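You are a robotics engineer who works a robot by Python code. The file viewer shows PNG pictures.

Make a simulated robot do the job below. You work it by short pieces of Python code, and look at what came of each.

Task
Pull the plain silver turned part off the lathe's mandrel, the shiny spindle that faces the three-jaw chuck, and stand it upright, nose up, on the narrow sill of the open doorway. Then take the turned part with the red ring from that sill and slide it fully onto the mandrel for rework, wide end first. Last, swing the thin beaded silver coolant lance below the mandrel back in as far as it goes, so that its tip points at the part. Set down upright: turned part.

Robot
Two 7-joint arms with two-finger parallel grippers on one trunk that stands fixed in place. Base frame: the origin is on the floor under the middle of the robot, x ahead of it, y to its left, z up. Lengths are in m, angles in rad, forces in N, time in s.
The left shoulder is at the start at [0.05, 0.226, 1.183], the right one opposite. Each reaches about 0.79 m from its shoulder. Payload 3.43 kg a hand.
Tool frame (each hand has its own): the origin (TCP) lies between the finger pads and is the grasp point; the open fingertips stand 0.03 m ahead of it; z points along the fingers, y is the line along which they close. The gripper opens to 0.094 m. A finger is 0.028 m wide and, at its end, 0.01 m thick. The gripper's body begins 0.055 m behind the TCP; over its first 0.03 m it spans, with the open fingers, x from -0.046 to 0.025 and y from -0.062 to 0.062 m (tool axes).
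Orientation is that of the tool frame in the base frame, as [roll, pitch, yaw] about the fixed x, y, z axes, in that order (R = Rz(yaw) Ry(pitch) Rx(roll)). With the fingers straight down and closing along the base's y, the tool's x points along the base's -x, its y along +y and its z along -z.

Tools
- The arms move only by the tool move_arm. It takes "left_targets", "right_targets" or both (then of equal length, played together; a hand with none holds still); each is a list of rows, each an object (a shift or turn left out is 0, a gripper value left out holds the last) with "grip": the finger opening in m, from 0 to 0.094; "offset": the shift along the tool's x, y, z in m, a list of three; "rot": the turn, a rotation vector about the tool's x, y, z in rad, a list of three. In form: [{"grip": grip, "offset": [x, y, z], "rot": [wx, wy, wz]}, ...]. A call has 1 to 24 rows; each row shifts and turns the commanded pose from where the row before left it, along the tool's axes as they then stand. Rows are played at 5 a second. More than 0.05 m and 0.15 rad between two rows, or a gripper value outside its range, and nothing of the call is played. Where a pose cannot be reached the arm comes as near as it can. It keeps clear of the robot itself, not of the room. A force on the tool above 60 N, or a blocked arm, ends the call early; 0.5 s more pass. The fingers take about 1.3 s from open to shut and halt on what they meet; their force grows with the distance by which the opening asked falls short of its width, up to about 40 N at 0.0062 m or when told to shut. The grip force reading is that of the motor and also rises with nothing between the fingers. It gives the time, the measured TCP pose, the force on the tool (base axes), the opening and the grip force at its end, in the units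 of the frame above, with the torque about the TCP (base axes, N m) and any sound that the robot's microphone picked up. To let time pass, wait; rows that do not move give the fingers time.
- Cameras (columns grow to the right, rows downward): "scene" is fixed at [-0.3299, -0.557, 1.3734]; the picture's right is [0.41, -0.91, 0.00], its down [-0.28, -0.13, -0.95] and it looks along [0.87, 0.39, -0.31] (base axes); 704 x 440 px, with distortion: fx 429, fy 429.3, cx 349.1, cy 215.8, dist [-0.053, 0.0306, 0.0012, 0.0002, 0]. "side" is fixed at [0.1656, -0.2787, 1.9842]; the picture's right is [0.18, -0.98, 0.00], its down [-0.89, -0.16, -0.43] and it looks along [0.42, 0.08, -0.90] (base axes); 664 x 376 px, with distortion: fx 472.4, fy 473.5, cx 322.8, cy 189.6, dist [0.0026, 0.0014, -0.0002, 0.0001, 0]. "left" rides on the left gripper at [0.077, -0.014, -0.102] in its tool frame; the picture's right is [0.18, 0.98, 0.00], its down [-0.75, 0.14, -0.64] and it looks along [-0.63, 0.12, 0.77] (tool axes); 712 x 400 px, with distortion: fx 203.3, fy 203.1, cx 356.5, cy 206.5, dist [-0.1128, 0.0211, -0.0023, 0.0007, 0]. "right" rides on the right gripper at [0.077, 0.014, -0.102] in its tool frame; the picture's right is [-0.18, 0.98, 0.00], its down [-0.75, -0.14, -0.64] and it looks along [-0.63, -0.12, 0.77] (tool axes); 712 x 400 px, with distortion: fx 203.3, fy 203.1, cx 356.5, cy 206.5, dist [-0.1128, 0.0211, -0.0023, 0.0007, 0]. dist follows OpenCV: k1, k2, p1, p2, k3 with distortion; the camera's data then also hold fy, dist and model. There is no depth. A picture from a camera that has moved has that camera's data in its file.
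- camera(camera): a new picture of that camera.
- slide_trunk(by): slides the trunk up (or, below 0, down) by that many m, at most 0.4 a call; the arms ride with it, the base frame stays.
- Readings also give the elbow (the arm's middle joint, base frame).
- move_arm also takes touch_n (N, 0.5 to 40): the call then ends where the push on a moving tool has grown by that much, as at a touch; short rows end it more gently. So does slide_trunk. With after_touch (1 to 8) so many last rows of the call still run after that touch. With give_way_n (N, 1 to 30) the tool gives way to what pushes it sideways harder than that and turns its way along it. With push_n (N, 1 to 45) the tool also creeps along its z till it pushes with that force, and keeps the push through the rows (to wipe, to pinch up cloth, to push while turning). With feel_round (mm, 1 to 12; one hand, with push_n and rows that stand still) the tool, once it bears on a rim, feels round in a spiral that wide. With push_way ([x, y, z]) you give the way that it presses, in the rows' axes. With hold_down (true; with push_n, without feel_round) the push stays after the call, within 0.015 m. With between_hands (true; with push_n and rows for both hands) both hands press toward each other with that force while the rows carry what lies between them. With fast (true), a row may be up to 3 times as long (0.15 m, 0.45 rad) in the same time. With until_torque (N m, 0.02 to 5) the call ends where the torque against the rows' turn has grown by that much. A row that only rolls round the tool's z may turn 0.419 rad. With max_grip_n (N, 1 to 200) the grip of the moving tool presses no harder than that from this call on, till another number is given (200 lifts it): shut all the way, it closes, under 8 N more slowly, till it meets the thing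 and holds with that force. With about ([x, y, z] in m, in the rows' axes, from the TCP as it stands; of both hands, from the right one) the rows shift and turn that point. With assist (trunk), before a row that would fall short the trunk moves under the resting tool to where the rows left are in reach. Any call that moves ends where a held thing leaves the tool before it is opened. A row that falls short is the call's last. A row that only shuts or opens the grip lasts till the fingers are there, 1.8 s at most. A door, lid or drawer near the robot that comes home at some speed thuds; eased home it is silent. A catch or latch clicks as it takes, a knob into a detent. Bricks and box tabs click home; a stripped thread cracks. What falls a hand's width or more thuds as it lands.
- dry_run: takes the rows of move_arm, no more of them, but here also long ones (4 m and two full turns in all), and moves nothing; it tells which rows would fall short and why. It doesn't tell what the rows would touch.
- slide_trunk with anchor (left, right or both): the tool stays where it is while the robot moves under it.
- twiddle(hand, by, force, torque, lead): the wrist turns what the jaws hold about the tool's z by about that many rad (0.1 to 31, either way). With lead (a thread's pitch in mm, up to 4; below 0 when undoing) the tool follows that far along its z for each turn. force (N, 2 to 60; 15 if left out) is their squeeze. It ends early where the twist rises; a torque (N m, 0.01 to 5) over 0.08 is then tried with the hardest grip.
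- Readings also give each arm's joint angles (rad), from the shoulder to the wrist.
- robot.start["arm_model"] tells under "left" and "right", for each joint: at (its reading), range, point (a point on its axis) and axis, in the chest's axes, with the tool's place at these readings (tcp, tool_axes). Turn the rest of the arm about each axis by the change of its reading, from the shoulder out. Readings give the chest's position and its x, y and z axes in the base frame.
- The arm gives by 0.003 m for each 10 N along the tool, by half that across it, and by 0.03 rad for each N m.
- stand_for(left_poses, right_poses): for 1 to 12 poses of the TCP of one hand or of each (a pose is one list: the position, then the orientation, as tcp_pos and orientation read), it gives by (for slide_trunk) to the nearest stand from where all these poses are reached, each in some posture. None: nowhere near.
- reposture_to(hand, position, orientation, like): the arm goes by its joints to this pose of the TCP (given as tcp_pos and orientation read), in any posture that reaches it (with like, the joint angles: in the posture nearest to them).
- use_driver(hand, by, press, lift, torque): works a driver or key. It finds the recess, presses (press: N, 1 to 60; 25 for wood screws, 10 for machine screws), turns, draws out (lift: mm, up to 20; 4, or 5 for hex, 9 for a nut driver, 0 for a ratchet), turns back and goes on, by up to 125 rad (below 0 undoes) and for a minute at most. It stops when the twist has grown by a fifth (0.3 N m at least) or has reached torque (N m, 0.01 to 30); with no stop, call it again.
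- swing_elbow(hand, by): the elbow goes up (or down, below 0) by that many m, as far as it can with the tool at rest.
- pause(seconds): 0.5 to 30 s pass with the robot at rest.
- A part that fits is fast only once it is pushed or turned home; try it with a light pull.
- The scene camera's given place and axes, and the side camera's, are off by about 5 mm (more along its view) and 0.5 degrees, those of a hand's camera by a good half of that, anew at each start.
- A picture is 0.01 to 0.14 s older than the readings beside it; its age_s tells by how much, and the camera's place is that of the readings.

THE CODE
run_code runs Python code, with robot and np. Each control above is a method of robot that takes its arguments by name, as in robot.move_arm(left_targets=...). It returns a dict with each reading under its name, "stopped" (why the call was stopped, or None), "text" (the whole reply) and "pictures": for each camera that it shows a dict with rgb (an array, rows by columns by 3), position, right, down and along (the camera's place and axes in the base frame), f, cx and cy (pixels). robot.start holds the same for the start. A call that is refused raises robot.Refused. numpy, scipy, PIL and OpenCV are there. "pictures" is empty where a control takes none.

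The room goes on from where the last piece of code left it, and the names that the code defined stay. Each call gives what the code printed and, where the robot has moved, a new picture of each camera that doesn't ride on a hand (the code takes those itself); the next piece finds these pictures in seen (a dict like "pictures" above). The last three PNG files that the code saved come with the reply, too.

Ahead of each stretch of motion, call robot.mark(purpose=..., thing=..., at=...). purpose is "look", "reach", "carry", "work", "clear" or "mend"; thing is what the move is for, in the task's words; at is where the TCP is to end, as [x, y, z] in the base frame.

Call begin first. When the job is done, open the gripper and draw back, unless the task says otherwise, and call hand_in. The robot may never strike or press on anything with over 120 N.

Request:
begin()

```text
The code runs in /workdir/runs/start0.
clock: 0.0
left_tcp_pos: [0.3403, -0.0673, 1.2875]
left_orientation: [-3.14, -0.001, -3.139]
left_wrist_force: [0.4, 0.3, -0.7]
left_ft_torque: [-0.01, -0.03, 0.01]
left_width: 0.0939
left_grasp_force: 0.0
left_joint angles: [2.164, -0.023, -1.292, 1.264, -1.042, 1.955, -1.662]
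left_elbow: [0.2995, 0.2005, 1.3562]
right_tcp_pos: [0.2103, -0.2747, 1.2858]
right_orientation: [-3.14, -0.001, 3.141]
right_wrist_force: [0.1, 0.3, 0.4]
right_ft_torque: [-0.01, 0.01, 0.0]
right_width: 0.0938
right_grasp_force: 0.1
right_joint angles: [0.295, 2.206, 0.588, 2.075, -0.529, 1.887, -2.349]
right_elbow: [0.0106, -0.4655, 1.3695]
trunk travel left (down, up): [-0.211, 0.056]
chest position: [-0.0002, -0.0004, 1.1835]
chest axes: [[1.0, -0.0002, 0.0], [0.0002, 1.0, 0.0], [0.0, 0.0, 1.0]]
at 0 s; pictures: scene, side
```

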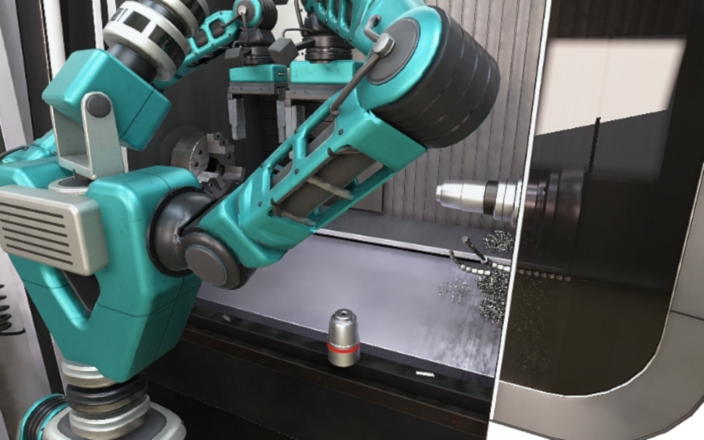

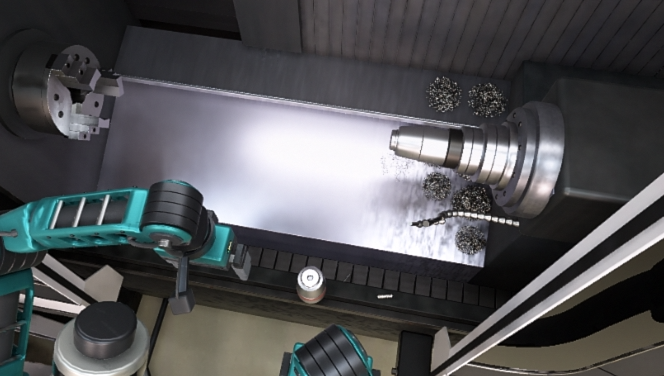

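```python
import numpy as np, cv2, json
from PIL import Image
print(robot.start.keys())
print(robot.start['arm_model'])
pics={}
for c in ['scene','side','left','right']:
    r=robot.camera(camera=c)
    p=r['pictures'][c]
    pics[c]=p
    print(c,{k:v for k,v in p.items() if k!='rgb'})
    Image.fromarray(p['rgb']).save(f'{c}0.png')
def up(p,box,s,name):
    im=Image.fromarray(p['rgb']).crop(box)
    im=im.resize((im.width*s,im.height*s),Image.BICUBIC); im.save(name)
up(pics['left'],(0,0,712,400),2,'l.png')
up(pics['right'],(0,0,712,400),2,'r.png')
up(pics['side'],(280,60,600,340),4,'s.png')
```

```text
dict_keys(['stopped', 'text', 'clock', 'left_tcp_pos', 'left_orientation', 'left_wrist_force', 'left_ft_torque', 'left_width', 'left_grasp_force', 'left_joint angles', 'left_elbow', 'right_tcp_pos', 'right_orientation', 'right_wrist_force', 'right_ft_torque', 'right_width', 'right_grasp_force', 'right_joint angles', 'right_elbow', 'trunk travel left (down, up)', 'chest position', 'chest axes', 'pictures', 'arm_model'])
{'left': {'at': [2.16421, -0.02339, -1.29119, 1.26344, -1.04214, 1.95425, -1.66225], 'range': [[-1.15192, 2.96706], [-0.40143, 2.56563], [-2.56563, 2.56563], [0.03491, 2.51327], [-2.86234, 2.86234], [-2.00713, 2.00713], [-3.00197, 3.00197]], 'point': [[0.05, 0.1612, 0.0], [0.05, 0.2256, 0.0], [0.1255, 0.2235, 0.051], [0.2983, 0.1993, 0.1742], [0.3233, 0.1178, 0.2188], [0.3404, -0.0667, 0.2938], [0.3404, -0.0668, 0.2388]], 'axis': [[0.0, -1.0, 0.0], [-0.5592, 0.0, 0.829], [-0.8288, 0.0234, -0.5591], [0.5322, -0.2759, -0.8004], [-0.0859, 0.923, -0.3752], [0.9957, 0.0927, 0.0], [-0.0001, 0.0012, 1.0]], 'slides': [False, False, False, False, False, False, False], 'tcp': [0.3404, -0.0669, 0.1038], 'tool_axes': [[-1.0, -0.0014, -0.0001], [-0.0014, 1.0, -0.0012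], [0.0001, -0.0012, -1.0]]}, 'right': {'at': [0.29426, 2.20645, 0.58765, 2.07502, -0.52936, 1.88618, -2.34869], 'range': [[-1.15192, 2.96706], [-0.40143, 2.56563], [-2.56563, 2.56563], [0.03491, 2.51327], [-2.86234, 2.86234], [-2.00713, 2.00713], [-3.00197, 3.00197]], 'point': [[0.05, -0.1612, 0.0], [0.05, -0.2256, 0.0], [0.0343, -0.299, 0.0518], [0.011, -0.4635, 0.186], [0.0773, -0.4107, 0.2316], [0.2107, -0.2754, 0.2937], [0.2107, -0.2754, 0.2387]], 'axis': [[0.0, -1.0, 0.0], [-0.957, 0.0, -0.29], [-0.1722, -0.8047, 0.5682], [-0.7247, 0.4941, 0.4802], [0.6673, 0.6769, 0.3106], [-0.7122, 0.702, 0.0003], [0.0002, 0.0006, -1.0]], 'slides': [False, False, False, False, False, False, False], 'tcp': [0.2107, -0.2753, 0.1037], 'tool_axes': [[-1.0, 0.0002, -0.0002], [0.0002, 1.0, 0.0006], [0.0002, 0.0006, -1.0]]}}
scene {'position': array([-0.3299, -0.557 ,  1.3734]), 'right': array([ 0.4117, -0.9113,  0.    ]), 'down': array([-0.2814, -0.1271, -0.9511]), 'along': array([ 0.8668,  0.3916, -0.3088]), 'f': 429.0, 'cx': 349.1, 'cy': 215.8, 'fy': 429.3, 'dist': array([-0.053 ,  0.0306,  0.0012,  0.0002,  0.    ]), 'model': 'radial', 'age_s': 0.098}
side {'position': array([ 0.1656, -0.2787,  1.9842]), 'right': array([ 0.1813, -0.9834,  0.    ]), 'down': array([-0.8899, -0.164 , -0.4257]), 'along': array([ 0.4187,  0.0772, -0.9049]), 'f': 472.4, 'cx': 322.8, 'cy': 189.6, 'fy': 473.5, 'dist': array([ 0.0026,  0.0014, -0.0002,  0.0001,  0.    ]), 'model': 'radial', 'age_s': 0.1}
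left {'position': array([ 0.2633, -0.081 ,  1.3881]), 'right': array([-1.857e-01,  9.826e-01, -7.000e-04]), 'down': array([0.7531, 0.1428, 0.6423]), 'along': array([ 0.6313,  0.1188, -0.7665]), 'f': 203.3, 'cx': 356.5, 'cy': 206.5, 'fy': 203.1, 'dist': array([-0.1128,  0.0211, -0.0023,  0.0007,  0.    ]), 'model': 'radial', 'age_s': 0.085}
right {'position': array([ 0.1336, -0.2614,  1.3881]), 'right': array([0.1858, 0.9825, 0.0014]), 'down': array([ 0.7532, -0.1433,  0.642 ]), 'along': array([ 0.631 , -0.1182, -0.7668]), 'f': 203.3, 'cx': 356.5, 'cy': 206.5, 'fy': 203.1, 'dist': array([-0.1128,  0.0211, -0.0023,  0.0007,  0.    ]), 'model': 'radial', 'age_s': 0.093}
at 0 s; pictures: l.png, r.png, s.png
```

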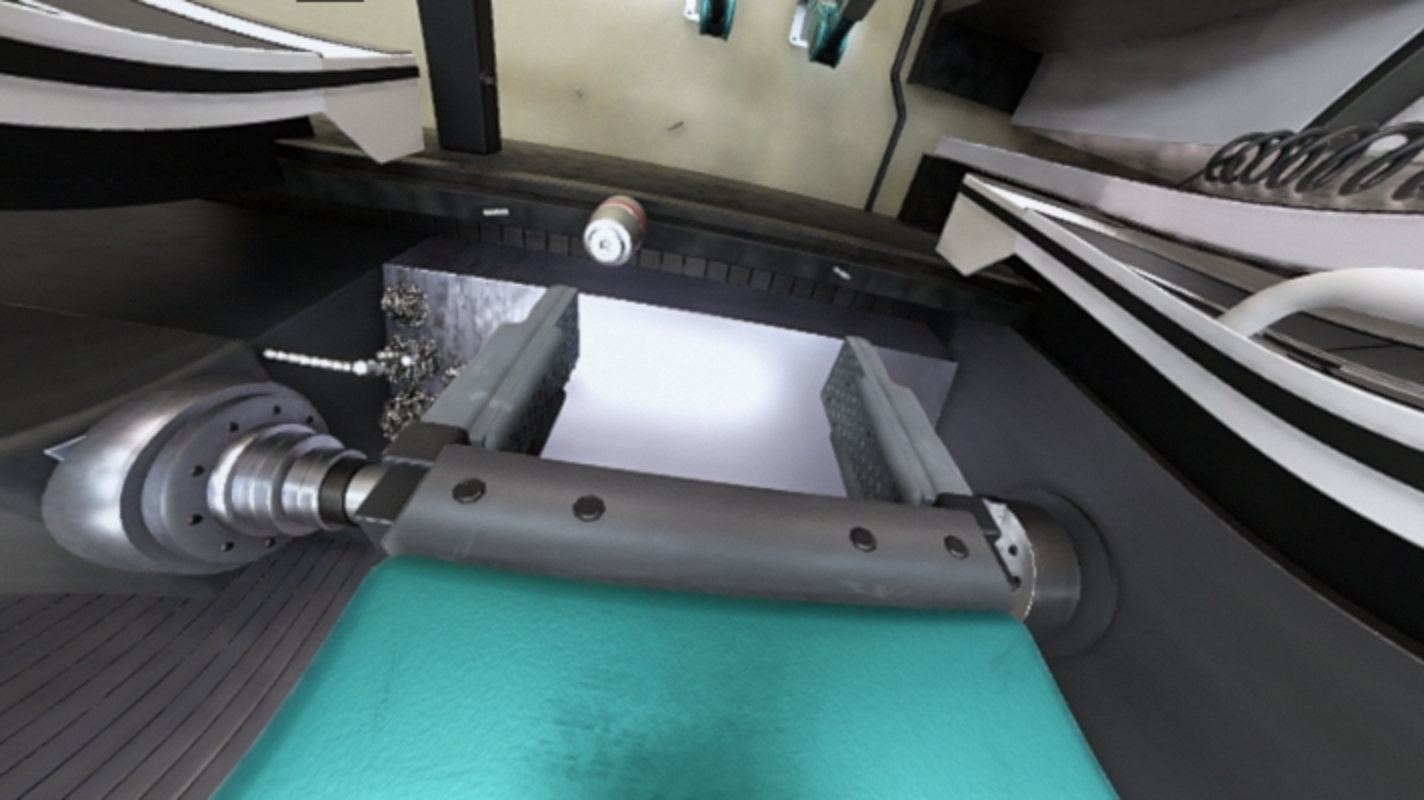

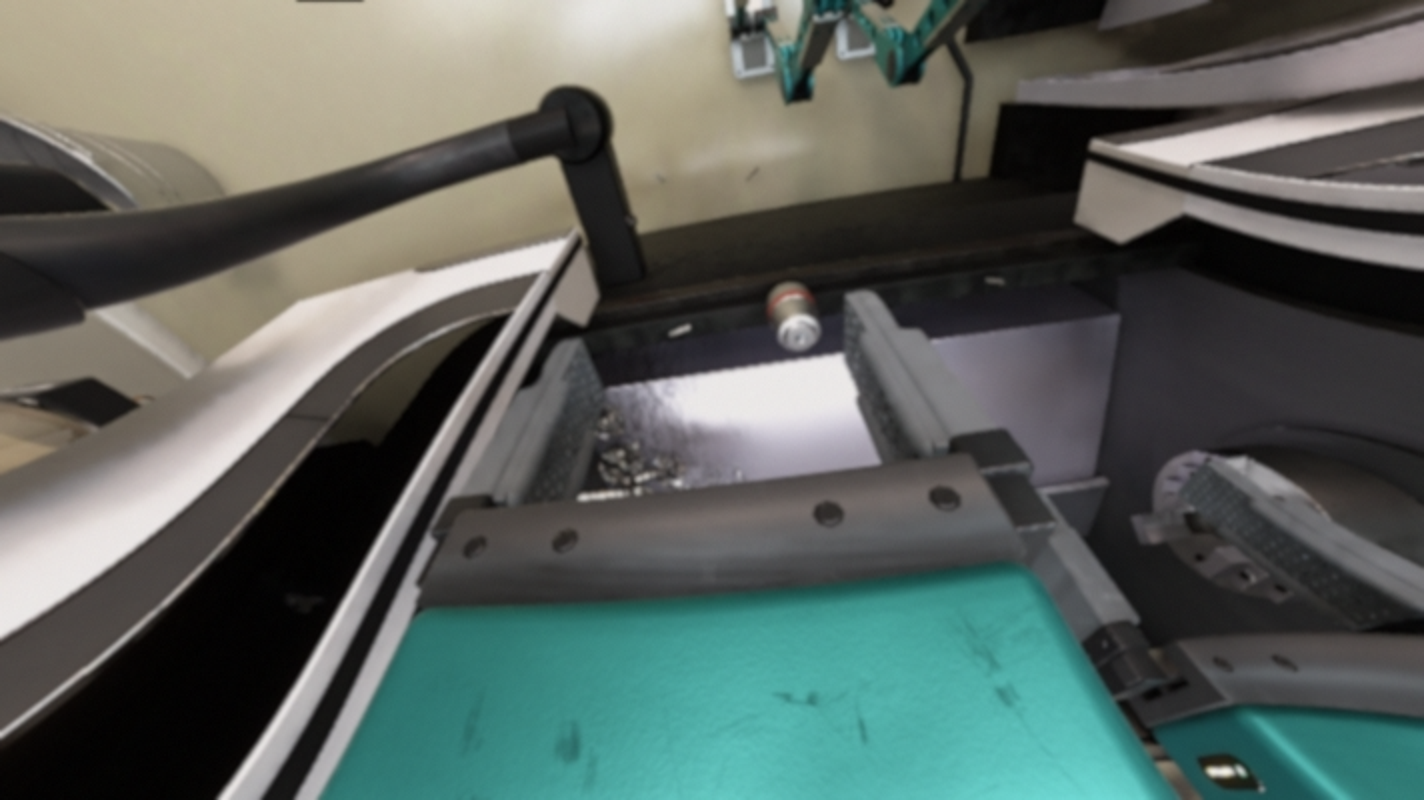

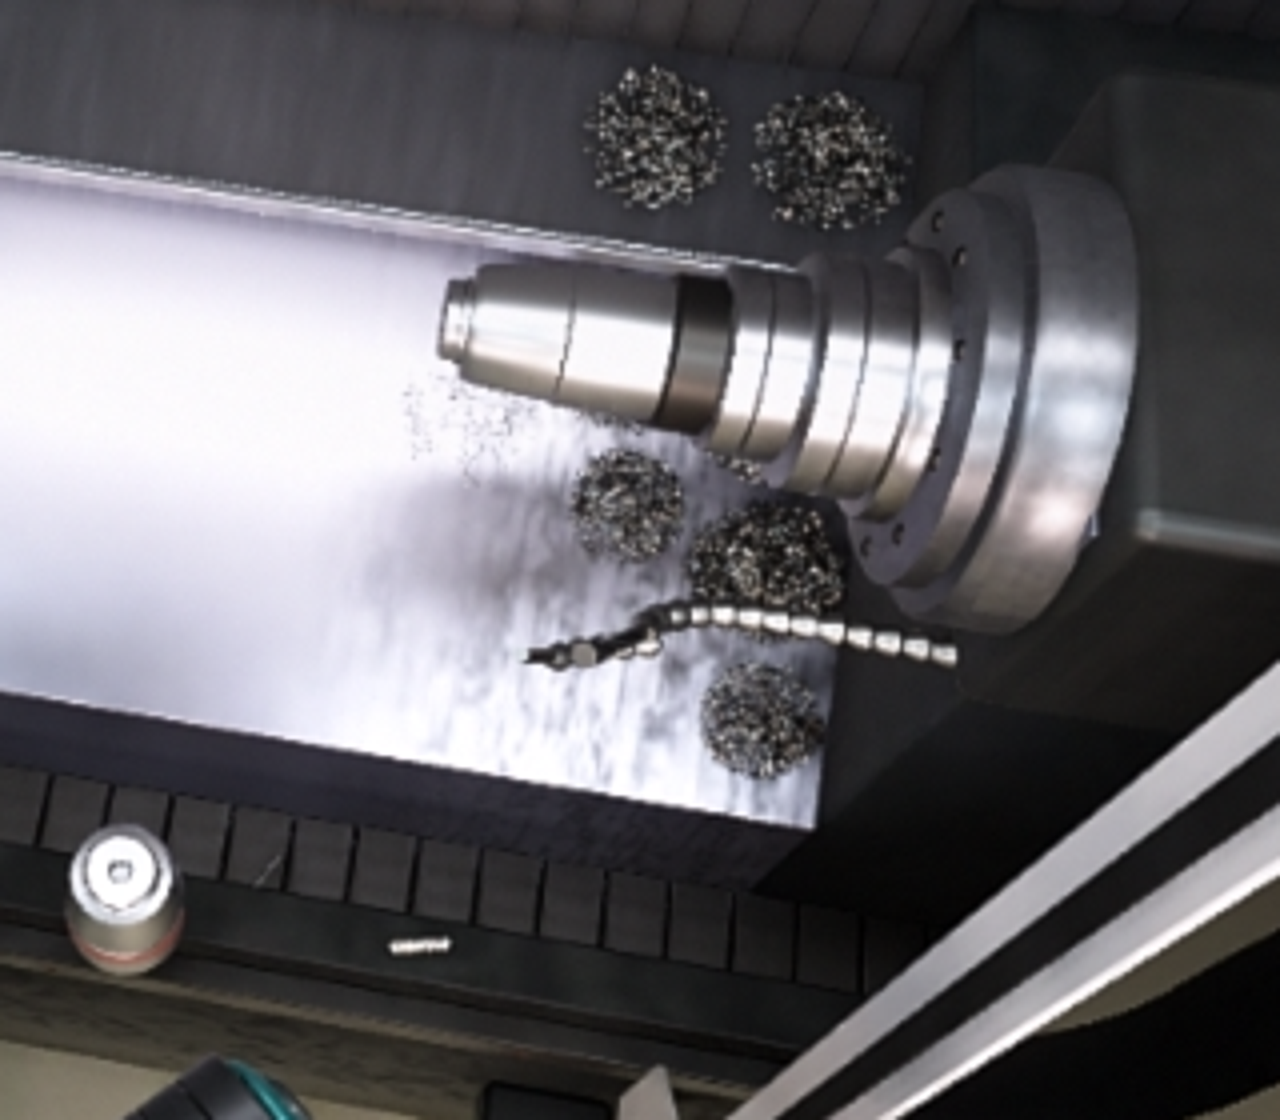

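```python
def up(p,box,s,name,grid=0,gamma=1.0):
    a=p['rgb']
    if gamma!=1: a=(255*(a/255.)**gamma).astype(np.uint8)
    im=Image.fromarray(a).crop(box)
    im=im.resize((im.width*s,im.height*s),Image.BICUBIC)
    if grid:
        from PIL import ImageDraw
        d=ImageDraw.Draw(im)
        for x in range((box[0]//grid+1)*grid,box[2],grid):
            X=(x-box[0]+.5)*s; d.line([X,0,X,8],fill=(255,255,0)); d.text((X+2,8),str(x),fill=(255,255,0))
        for y in range((box[1]//grid+1)*grid,box[3],grid):
            Y=(y-box[1]+.5)*s; d.line([0,Y,8,Y],fill=(255,255,0)); d.text((10,Y-4),str(y),fill=(255,255,0))
    im.save(name)
up(pics['scene'],(420,160,600,310),7,'a.png',10)
up(pics['scene'],(290,290,450,400),8,'b.png',10,0.7)
up(pics['scene'],(0,0,704,440),2,'c.png',50,0.6)
```

```text
at 0 s; pictures: a.png, b.png, c.png
```

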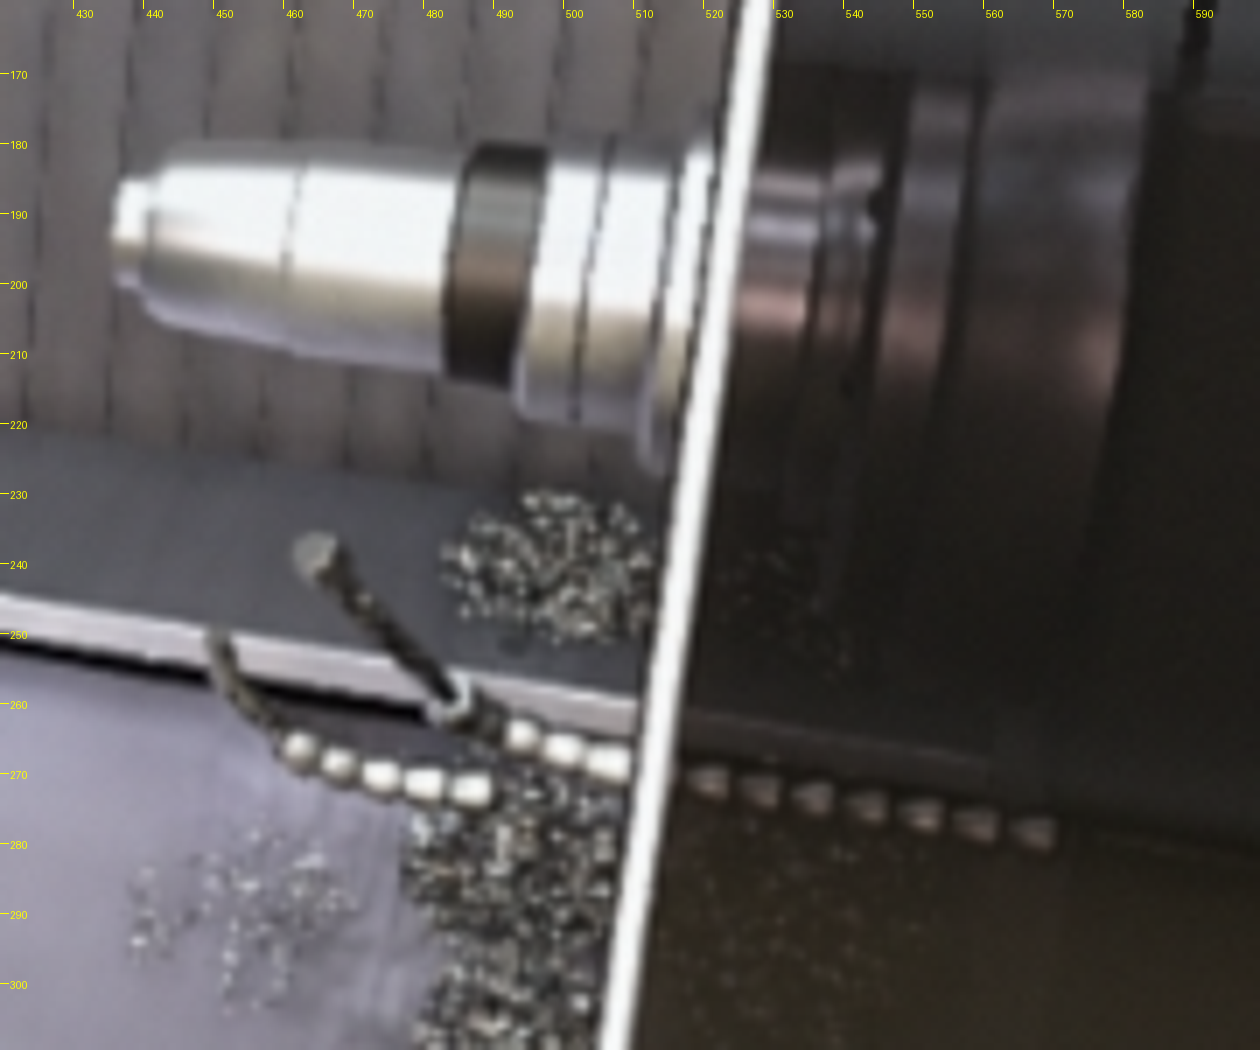

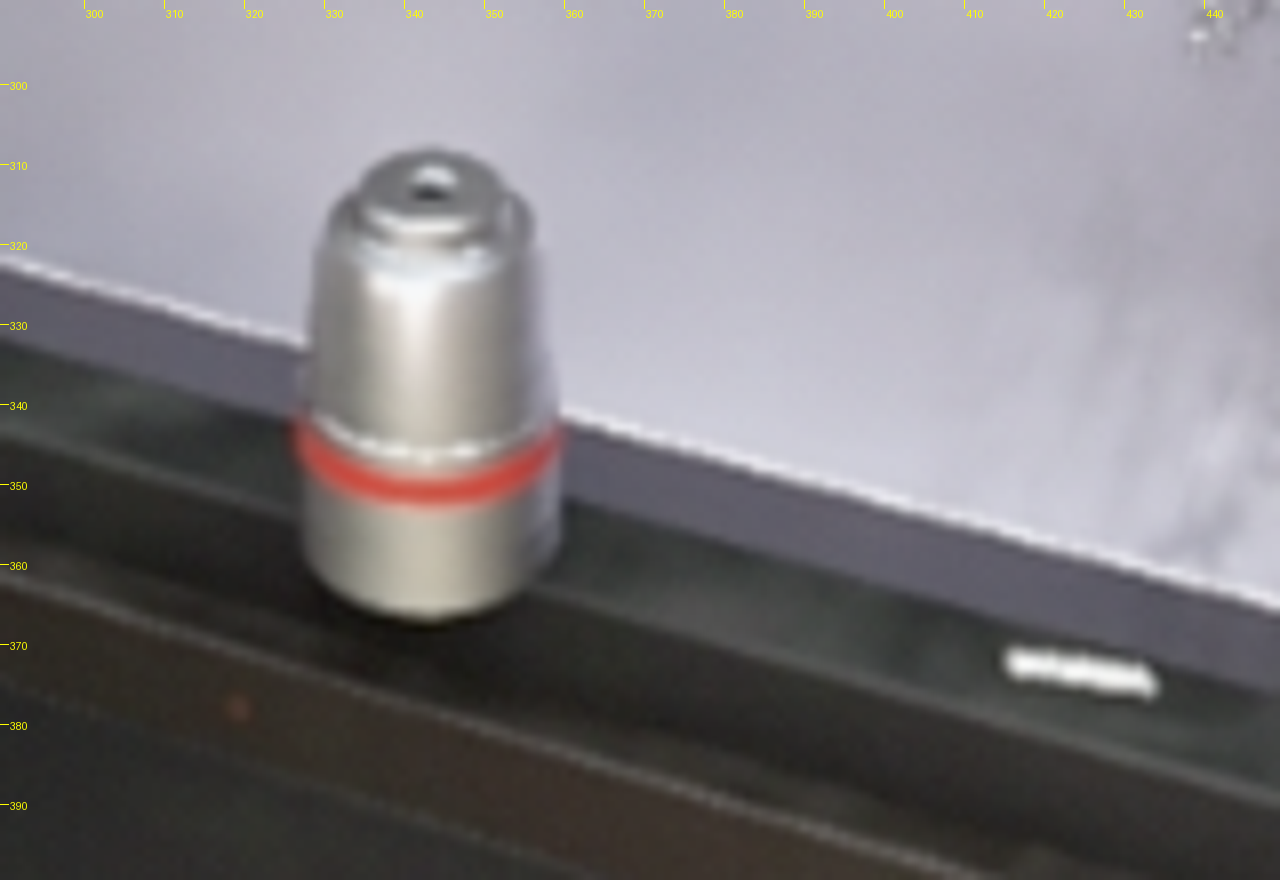

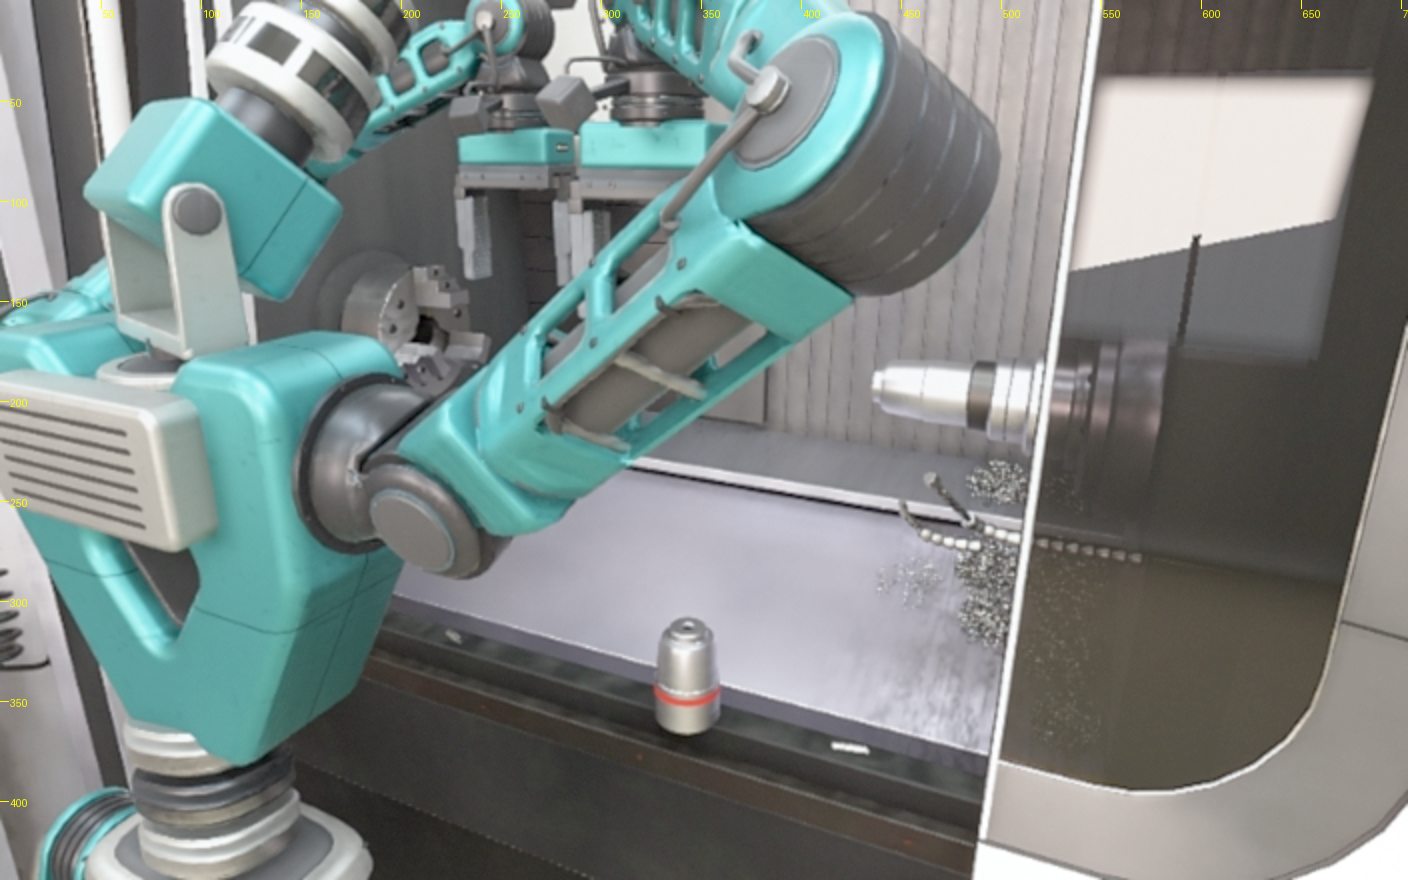

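```python
up(pics['side'],(375,100,535,250),8,'a.png',10)
up(pics['side'],(240,240,460,360),6,'b.png',10,0.55)
up(pics['left'],(110,60,460,210),4,'c.png',10,0.6)
```

```text
at 0 s; pictures: a.png, b.png, c.png
```

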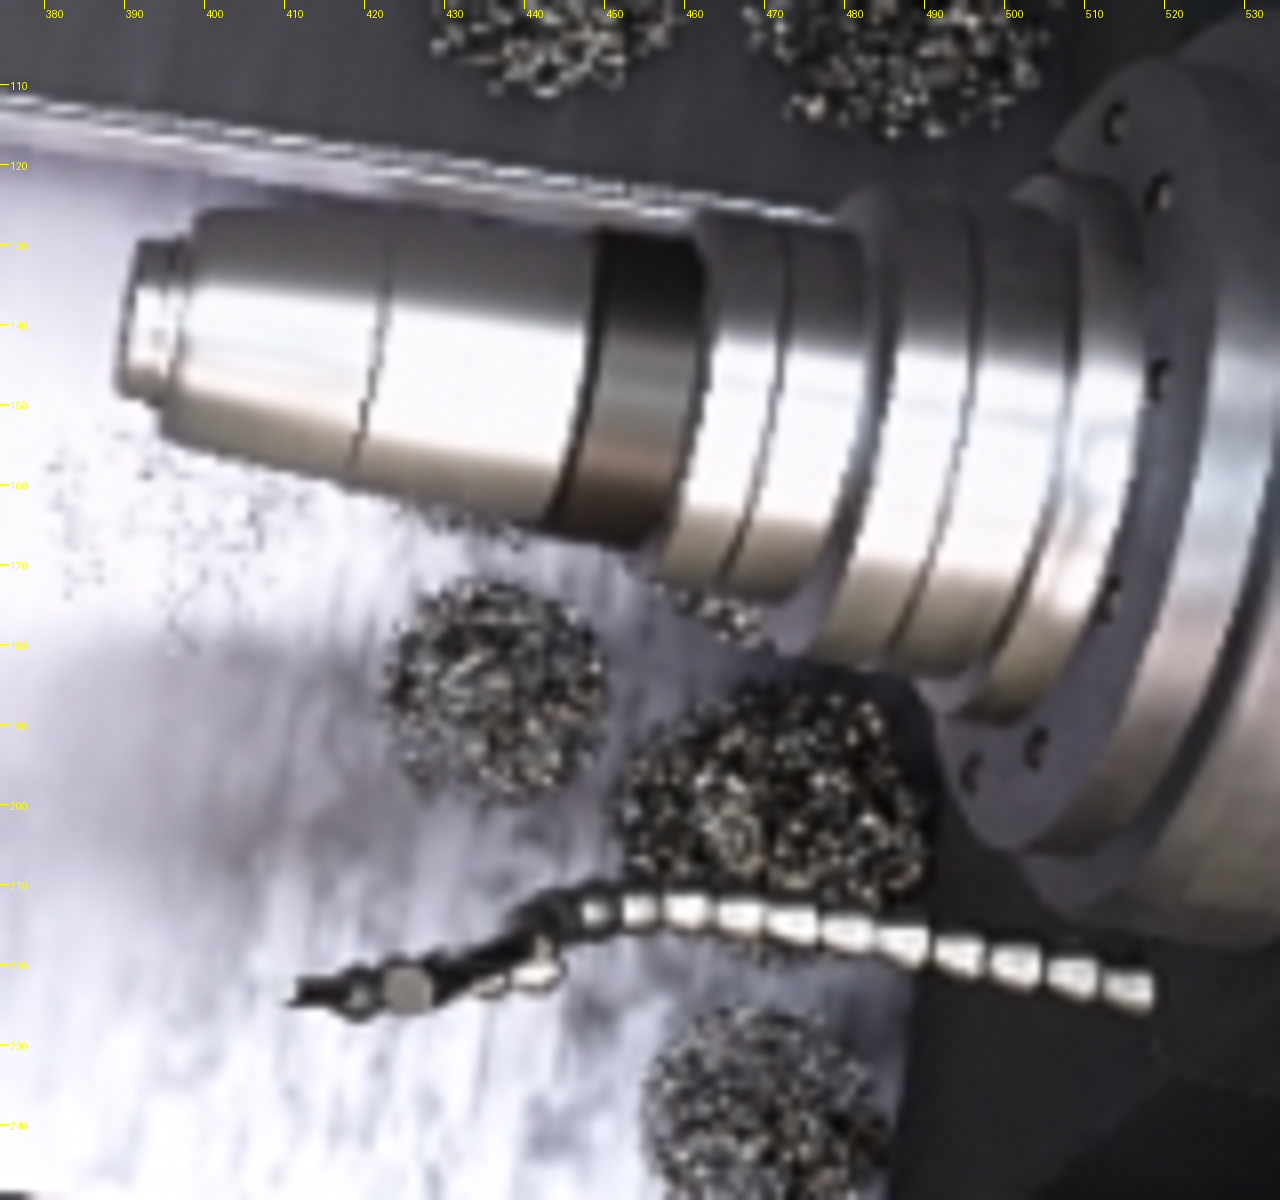

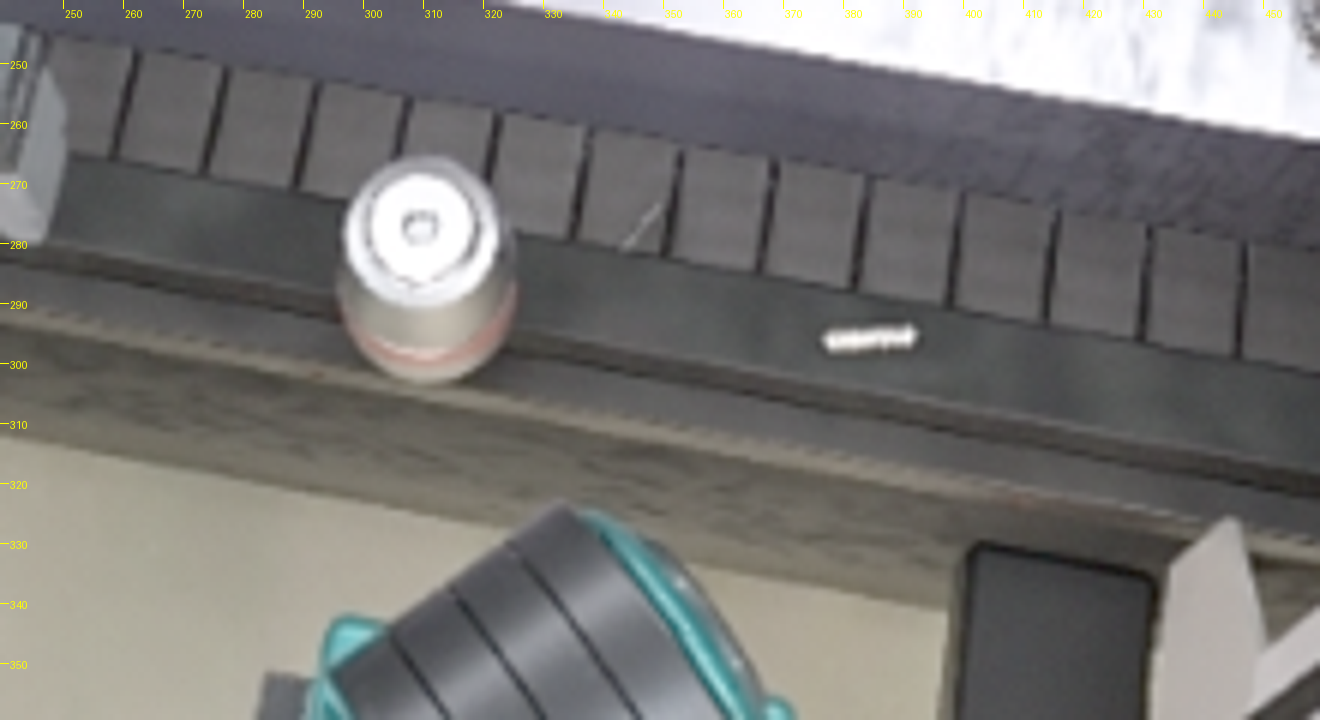

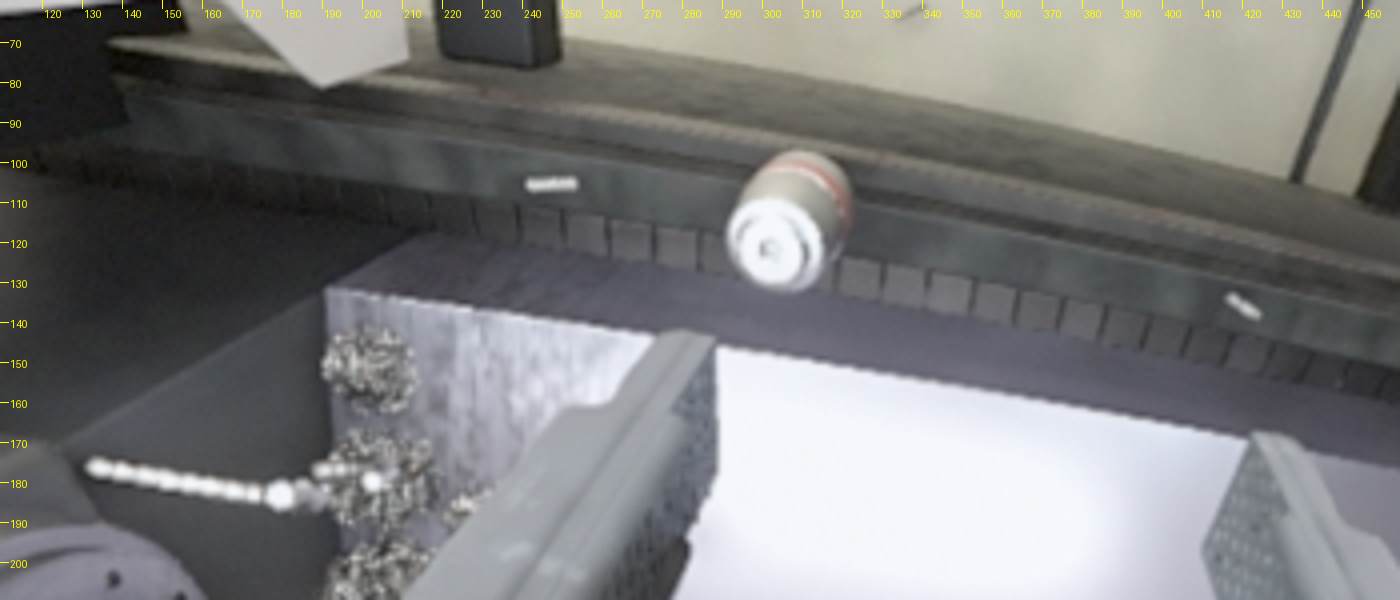

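```python
from scipy.spatial.transform import Rotation as Rot
def K(p): return np.array([[p['f'],0,p['cx']],[0,p['fy'],p['cy']],[0,0,1.]])
def Rc(p): return np.array([p['right'],p['down'],p['along']])
def ray(p,uv):
    n=cv2.undistortPointsIter(np.array([[uv]],float),K(p),np.array(p['dist']),None,None,(3,100,1e-9))[0,0]
    d=Rc(p).T@np.array([n[0],n[1],1]); return np.array(p['position']),d/np.linalg.norm(d)
def proj(p,X):
    X=np.atleast_2d(X).astype(float); c=(X-p['position'])@Rc(p).T
    uv,_=cv2.projectPoints(c,np.zeros(3),np.zeros(3),K(p),np.array(p['dist'])); return uv[:,0]
def tri(*obs,v=True):
    A=np.zeros((3,3));b=np.zeros(3)
    for p,uv in obs:
        o,d=ray(p,uv);M=np.eye(3)-np.outer(d,d);A+=M;b+=M@o
    X=np.linalg.solve(A,b)
    if v: print(X.round(4),[ (proj(p,X)[0]-uv).round(1).tolist() for p,uv in obs])
    return X
def onp(p,uv,ax,val):
    o,d=ray(p,uv); return o+d*(val-o[ax])/d[ax]
S,D,L,Rr=[pics[c] for c in ['scene','side','left','right']]
print('red top');tri((S,(343.4,312.3)),(D,(309.5,277.3)),(L,(302,121.7)),(Rr,(398.5,167)))
print('chip');tri((S,(424.5,373.3)),(D,(384.5,295.7)),(L,(247.5,105.5)),(Rr,(339.3,165)))
print('chip2');tri((S,(226.5,318)),(L,(420.3,136)),(Rr,(497,140)))
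print('nose');tri((S,(435.5,192.7)),(D,(390.3,139)))
print('part end');tri((S,(485,196.7)),(D,(445.5,147)))
print('lance knob');tri((S,(464.5,238.5)),(D,(425.3,223)),(L,(179.5,183)))
print('lance tip');tri((S,(450,250)),(D,(411,223.5)),(L,(202.5,179.5)))
print('lance base');tri((S,(570,278.5)),(D,(518.5,223.3)),(L,(131.5,176)))
print('lance 2 end');tri((S,(489.5,272.3)),(D,(444,220.5)),(L,(188,176.7)))
print('lance collar');tri((S,(484,259.5)),(D,(440.5,217)))
up(pics['left'],(120,150,240,280),8,'a.png',10)
up(pics['right'],(270,100,520,260),5,'b.png',10,0.6)
```

```text
red top
[ 0.4466 -0.1919  0.8611] [[-0.0, 1.3], [-1.0, 1.0], [-1.2, 0.3], [0.7, 1.3]]
chip
[ 0.464  -0.3844  0.7451] [[0.6, 0.6], [-1.4, 0.7], [-0.7, 0.7], [0.2, 0.2]]
chip2
[0.4586 0.1632 0.7519] [[0.5, 0.2], [-0.4, 0.1], [0.8, -0.2]]
nose
[ 0.7247 -0.3244  1.0926] [[0.7, -0.1], [-0.8, 0.1]]
part end
[ 0.725  -0.4457  1.0958] [[0.2, -0.0], [-0.3, 0.0]]
lance knob
[ 0.5626 -0.4281  1.0392] [[-0.1, 0.6], [-0.1, 1.1], [-0.1, 1.5]]
lance tip
[ 0.5713 -0.3993  1.0033] [[0.7, 0.9], [-1.6, 0.6], [-1.0, 1.3]]
lance base
[ 0.6342 -0.653   0.9568] [[0.6, 0.2], [-0.5, 1.6], [0.5, 1.5]]
lance 2 end
[ 0.6146 -0.4845  0.947 ] [[0.3, 0.5], [-0.5, 1.4], [0.0, 1.5]]
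lance collar
[ 0.6113 -0.4696  0.979 ] [[0.3, -0.1], [-0.4, 0.0]]
at 0 s; pictures: a.png, b.png
```

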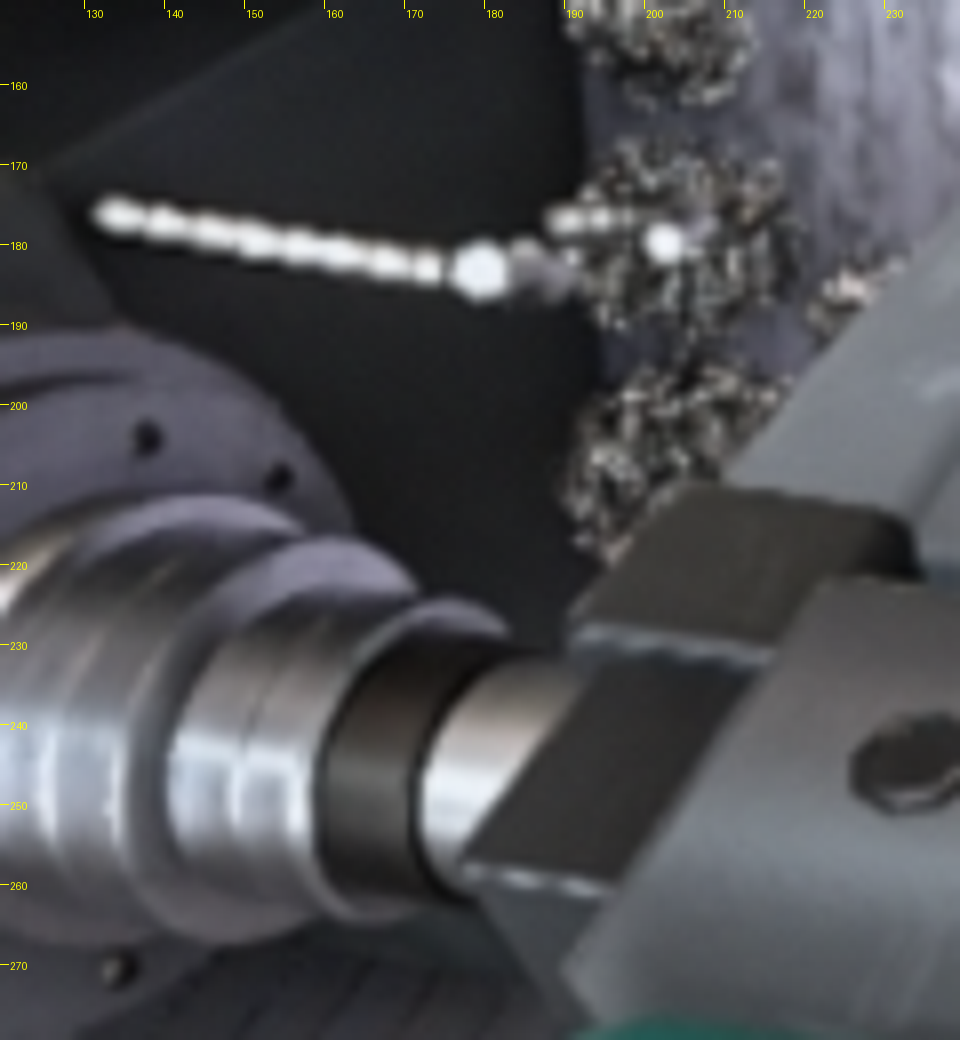

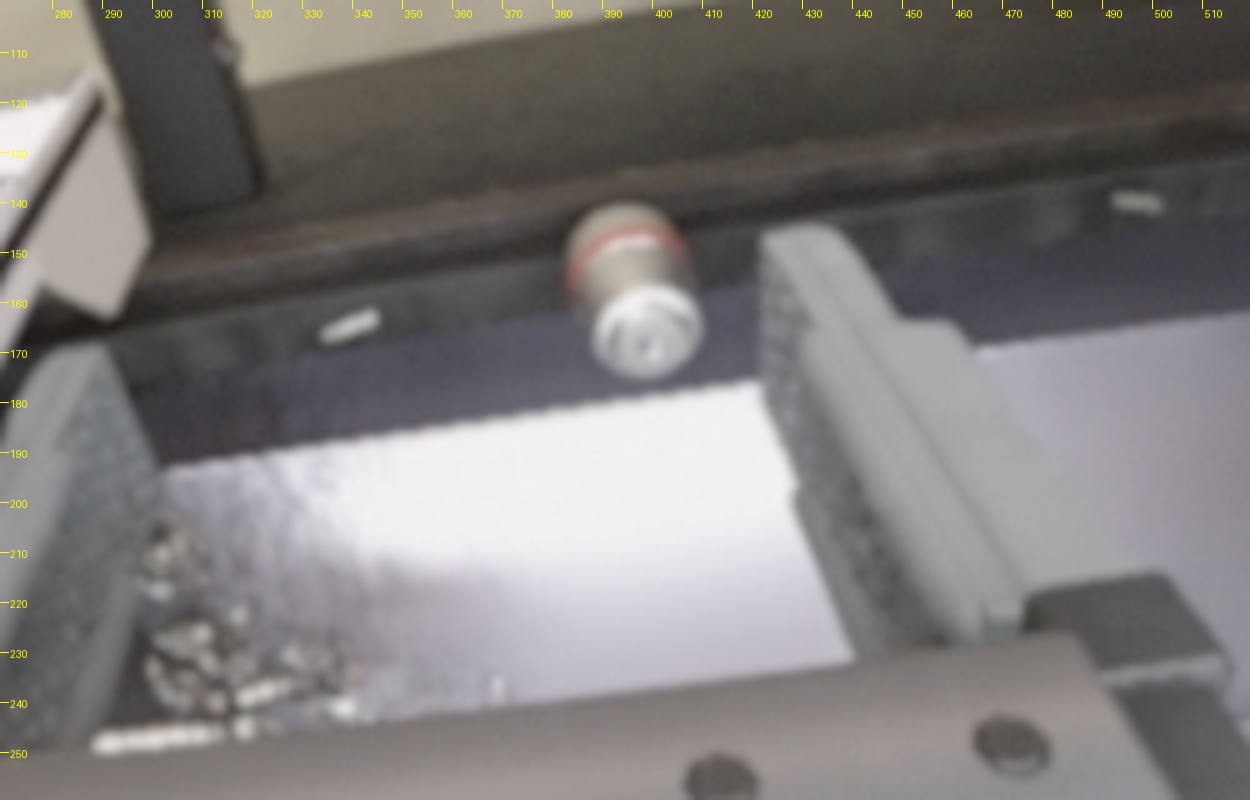

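```python
z=0.745
print('sill inner/outer side')
for uv in [(252,265),(350,282),(458,301.5),(252,279.7),(350,298.7),(458,318.5),(252,283),(458,322),(252,290),(430,325)]: print(uv,onp(D,uv,2,z).round(4))
print('scene')
for uv in [(290,331),(361,351),(449,375.5),(290,343),(361,363.7),(449,390),(290,361.5),(410,397.5)]: print(uv,onp(S,uv,2,z).round(4))
print('left')
for uv in [(210,106.5),(330,125),(450,150),(210,92),(330,110),(450,137.5)]: print(uv,onp(L,uv,2,z).round(4))
print('right')
for uv in [(310,175),(380,163.5),(470,149),(310,162),(380,152),(470,137)]: print(uv,onp(Rr,uv,2,z).round(4))
# diam
def diam(p,a,b,X):
    o,d1=ray(p,a);o,d2=ray(p,b);return 2*np.linalg.norm(X-o)*np.sin(np.arccos(d1@d2)/2)
print(diam(S,(327.3,355),(359.7,355),np.array([.4466,-.192,.75])),diam(S,(330,317),(356.3,317),np.array([.4466,-.192,.85])),diam(S,(334.3,313),(352.5,313),np.array([.4466,-.192,.86])))
print(diam(D,(448.5,127.7),(441.5,165.5),np.array([.725,-.445,1.094])),diam(D,(423,125),(418,160.3),np.array([.725,-.39,1.094])),diam(D,(399.5,126),(394.5,153.5),np.array([.725,-.34,1.094])))
up(pics['side'],(0,0,664,376),2,'a.png',50,0.6)
```

```text
sill inner/outer side
(252, 265) [ 0.4839 -0.0259  0.745 ]
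(350, 282) [ 0.486 -0.293  0.745]
(458, 301.5) [ 0.4864 -0.578   0.745 ]
(252, 279.7) [ 0.4449 -0.0356  0.745 ]
(350, 298.7) [ 0.4425 -0.3     0.745 ]
(458, 318.5) [ 0.4428 -0.5807  0.745 ]
(252, 283) [ 0.4363 -0.0378  0.745 ]
(458, 322) [ 0.434  -0.5812  0.745 ]
(252, 290) [ 0.4182 -0.0423  0.745 ]
(430, 325) [ 0.4135 -0.5114  0.745 ]
scene
(290, 331) [ 0.4866 -0.0193  0.745 ]
(361, 351) [ 0.4839 -0.2208  0.745 ]
(449, 375.5) [ 0.4805 -0.4342  0.745 ]
(290, 343) [ 0.4411 -0.0474  0.745 ]
(361, 363.7) [ 0.4392 -0.2396  0.745 ]
(449, 390) [ 0.4338 -0.4441  0.745 ]
(290, 361.5) [ 0.3782 -0.0862  0.745 ]
(410, 397.5) [ 0.3787 -0.375   0.745 ]
left
(210, 106.5) [ 0.4804 -0.5046  0.745 ]
(330, 125) [ 0.4811 -0.1248  0.745 ]
(450, 150) [0.4849 0.2869 0.745 ]
(210, 92) [ 0.4368 -0.4953  0.745 ]
(330, 110) [ 0.4358 -0.1301  0.745 ]
(450, 137.5) [0.4438 0.2667 0.745 ]
right
(310, 175) [ 0.4824 -0.5005  0.745 ]
(380, 163.5) [ 0.4842 -0.2426  0.745 ]
(470, 149) [0.482  0.0728 0.745 ]
(310, 162) [ 0.4317 -0.4833  0.745 ]
(380, 152) [ 0.4407 -0.2375  0.745 ]
(470, 137) [0.4375 0.0665 0.745 ]
0.07645026112459924 0.06006768121516764 0.04144027145522579
0.08252409012687989 0.07691283797116738 0.060528055816494335
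at 0 s; pictures: a.png
```

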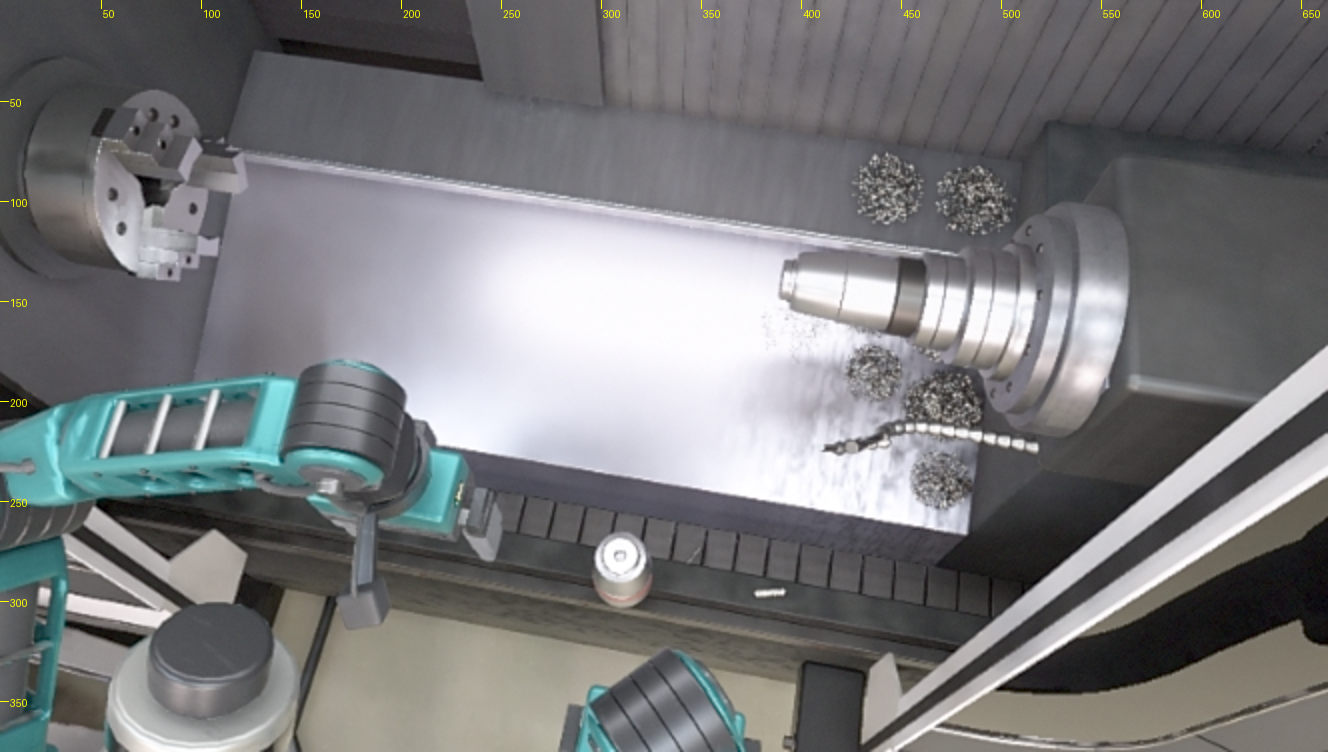

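```python
from PIL import ImageDraw
def circ(c,r,ax,n=60):
    ax=np.array(ax,float);ax/=np.linalg.norm(ax)
    u=np.cross(ax,[1,0,0] if abs(ax[0])<.9 else [0,1,0]);u/=np.linalg.norm(u);v=np.cross(ax,u)
    t=np.linspace(0,2*np.pi,n);return np.array(c)+r*(np.outer(np.cos(t),u)+np.outer(np.sin(t),v))
def ov(p,box,s,curves,gamma=.7,name=None):
    a=(255*(p['rgb']/255.)**gamma).astype(np.uint8)
    im=Image.fromarray(a).crop(box);im=im.resize((im.width*s,im.height*s),Image.BICUBIC);d=ImageDraw.Draw(im)
    for c in curves:
        uv=(proj(p,c)-box[:2]+.5)*s
        if len(uv)==1: d.ellipse([uv[0,0]-3,uv[0,1]-3,uv[0,0]+3,uv[0,1]+3],outline=(0,255,0))
        else: d.line([tuple(x) for x in uv],fill=(0,255,0))
    if name: im.save(name)
    return im
def cat(ims,name):
    W=sum(i.width for i in ims);H=max(i.height for i in ims);o=Image.new('RGB',(W,H));x=0
    for i in ims:o.paste(i,(x,0));x+=i.width
    o.save(name)
c=np.array([.4466,-.192,0]);Z=np.array([0,0,1.])
cv=[circ(c+Z*.861,.0207,Z),circ(c+Z*.85,.03,Z),circ(c+Z*.745,.0383,Z)]
cat([ov(S,(315,300,375,375),7,cv),ov(D,(285,255,335,315),7,cv),ov(L,(280,90,330,140),7,cv),ov(Rr,(370,130,420,185),7,cv)],'a.png')
# line triangulation: plane through camera and line
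def plane(p,a,b):
    o,d1=ray(p,a);o,d2=ray(p,b);n=np.cross(d1,d2);n/=np.linalg.norm(n);return n,n@o
def line_at(pls,ax,val):
    A=np.array([n for n,_ in pls]);b=np.array([d for _,d in pls])-A[:,ax]*val
    idx=[i for i in range(3) if i!=ax];s=np.linalg.lstsq(A[:,idx],b,rcond=None)[0];X=np.zeros(3);X[ax]=val;X[idx]=s;return X
print('inner',line_at([plane(D,(252,265),(458,301.5)),plane(S,(290,331),(449,375.5)),plane(L,(210,106.5),(450,150)),plane(Rr,(310,175),(470,149))],1,-.2))
print('outer',line_at([plane(D,(252,279.7),(458,318.5)),plane(S,(290,343),(449,390)),plane(L,(210,92),(450,137.5)),plane(Rr,(310,162),(470,137))],1,-.2))
print('lower',line_at([plane(D,(252,290),(430,325)),plane(S,(290,361.5),(410,397.5))],1,-.2))
# right door edge
for z in (.8,1.1,1.4):
    print('rdoor',line_at([plane(S,(547,0),(490,420)),plane(D,(436,368),(664,174)),plane(L,(0,36),(209,39))],2,z))
print('door corner tri');tri((D,(444,326)),(L,(190.5,81.5)),(Rr,(292,163.5)))
tri((L,(209,33)),(Rr,(288.5,116)))
print('left door'); tri((D,(108,265)),(L,(483,137.5)),(Rr,(561,121.5)));tri((L,(483,87)),(Rr,(546,70)))
print('chuck');tri((S,(222,165)),(D,(85,95)))
```

```text
inner [ 0.4831807  -0.2         0.74499935]
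outer [ 0.44156238 -0.2         0.74028038]
lower [ 0.42495115 -0.2         0.70374301]
rdoor [ 0.31963273 -0.53633983  0.8       ]
rdoor [ 0.34311367 -0.53559675  1.1       ]
rdoor [ 0.36659461 -0.53485368  1.4       ]
door corner tri
[ 0.4143 -0.542   0.7597] [[-0.7, -0.0], [-0.4, 1.2], [-0.3, -0.9]]
[ 0.2936 -0.5473  0.6131] [[-0.1, 0.1], [0.1, -0.1]]
left door
[0.4029 0.3308 0.8016] [[-1.3, -0.5], [-2.0, -1.0], [1.1, 0.2]]
[0.2819 0.3539 0.6455] [[-0.5, 0.3], [0.5, -0.4]]
chuck
[0.7061 0.3566 1.1131] [[-2.5, -0.3], [3.6, -0.9]]
at 0 s; pictures: a.png
```

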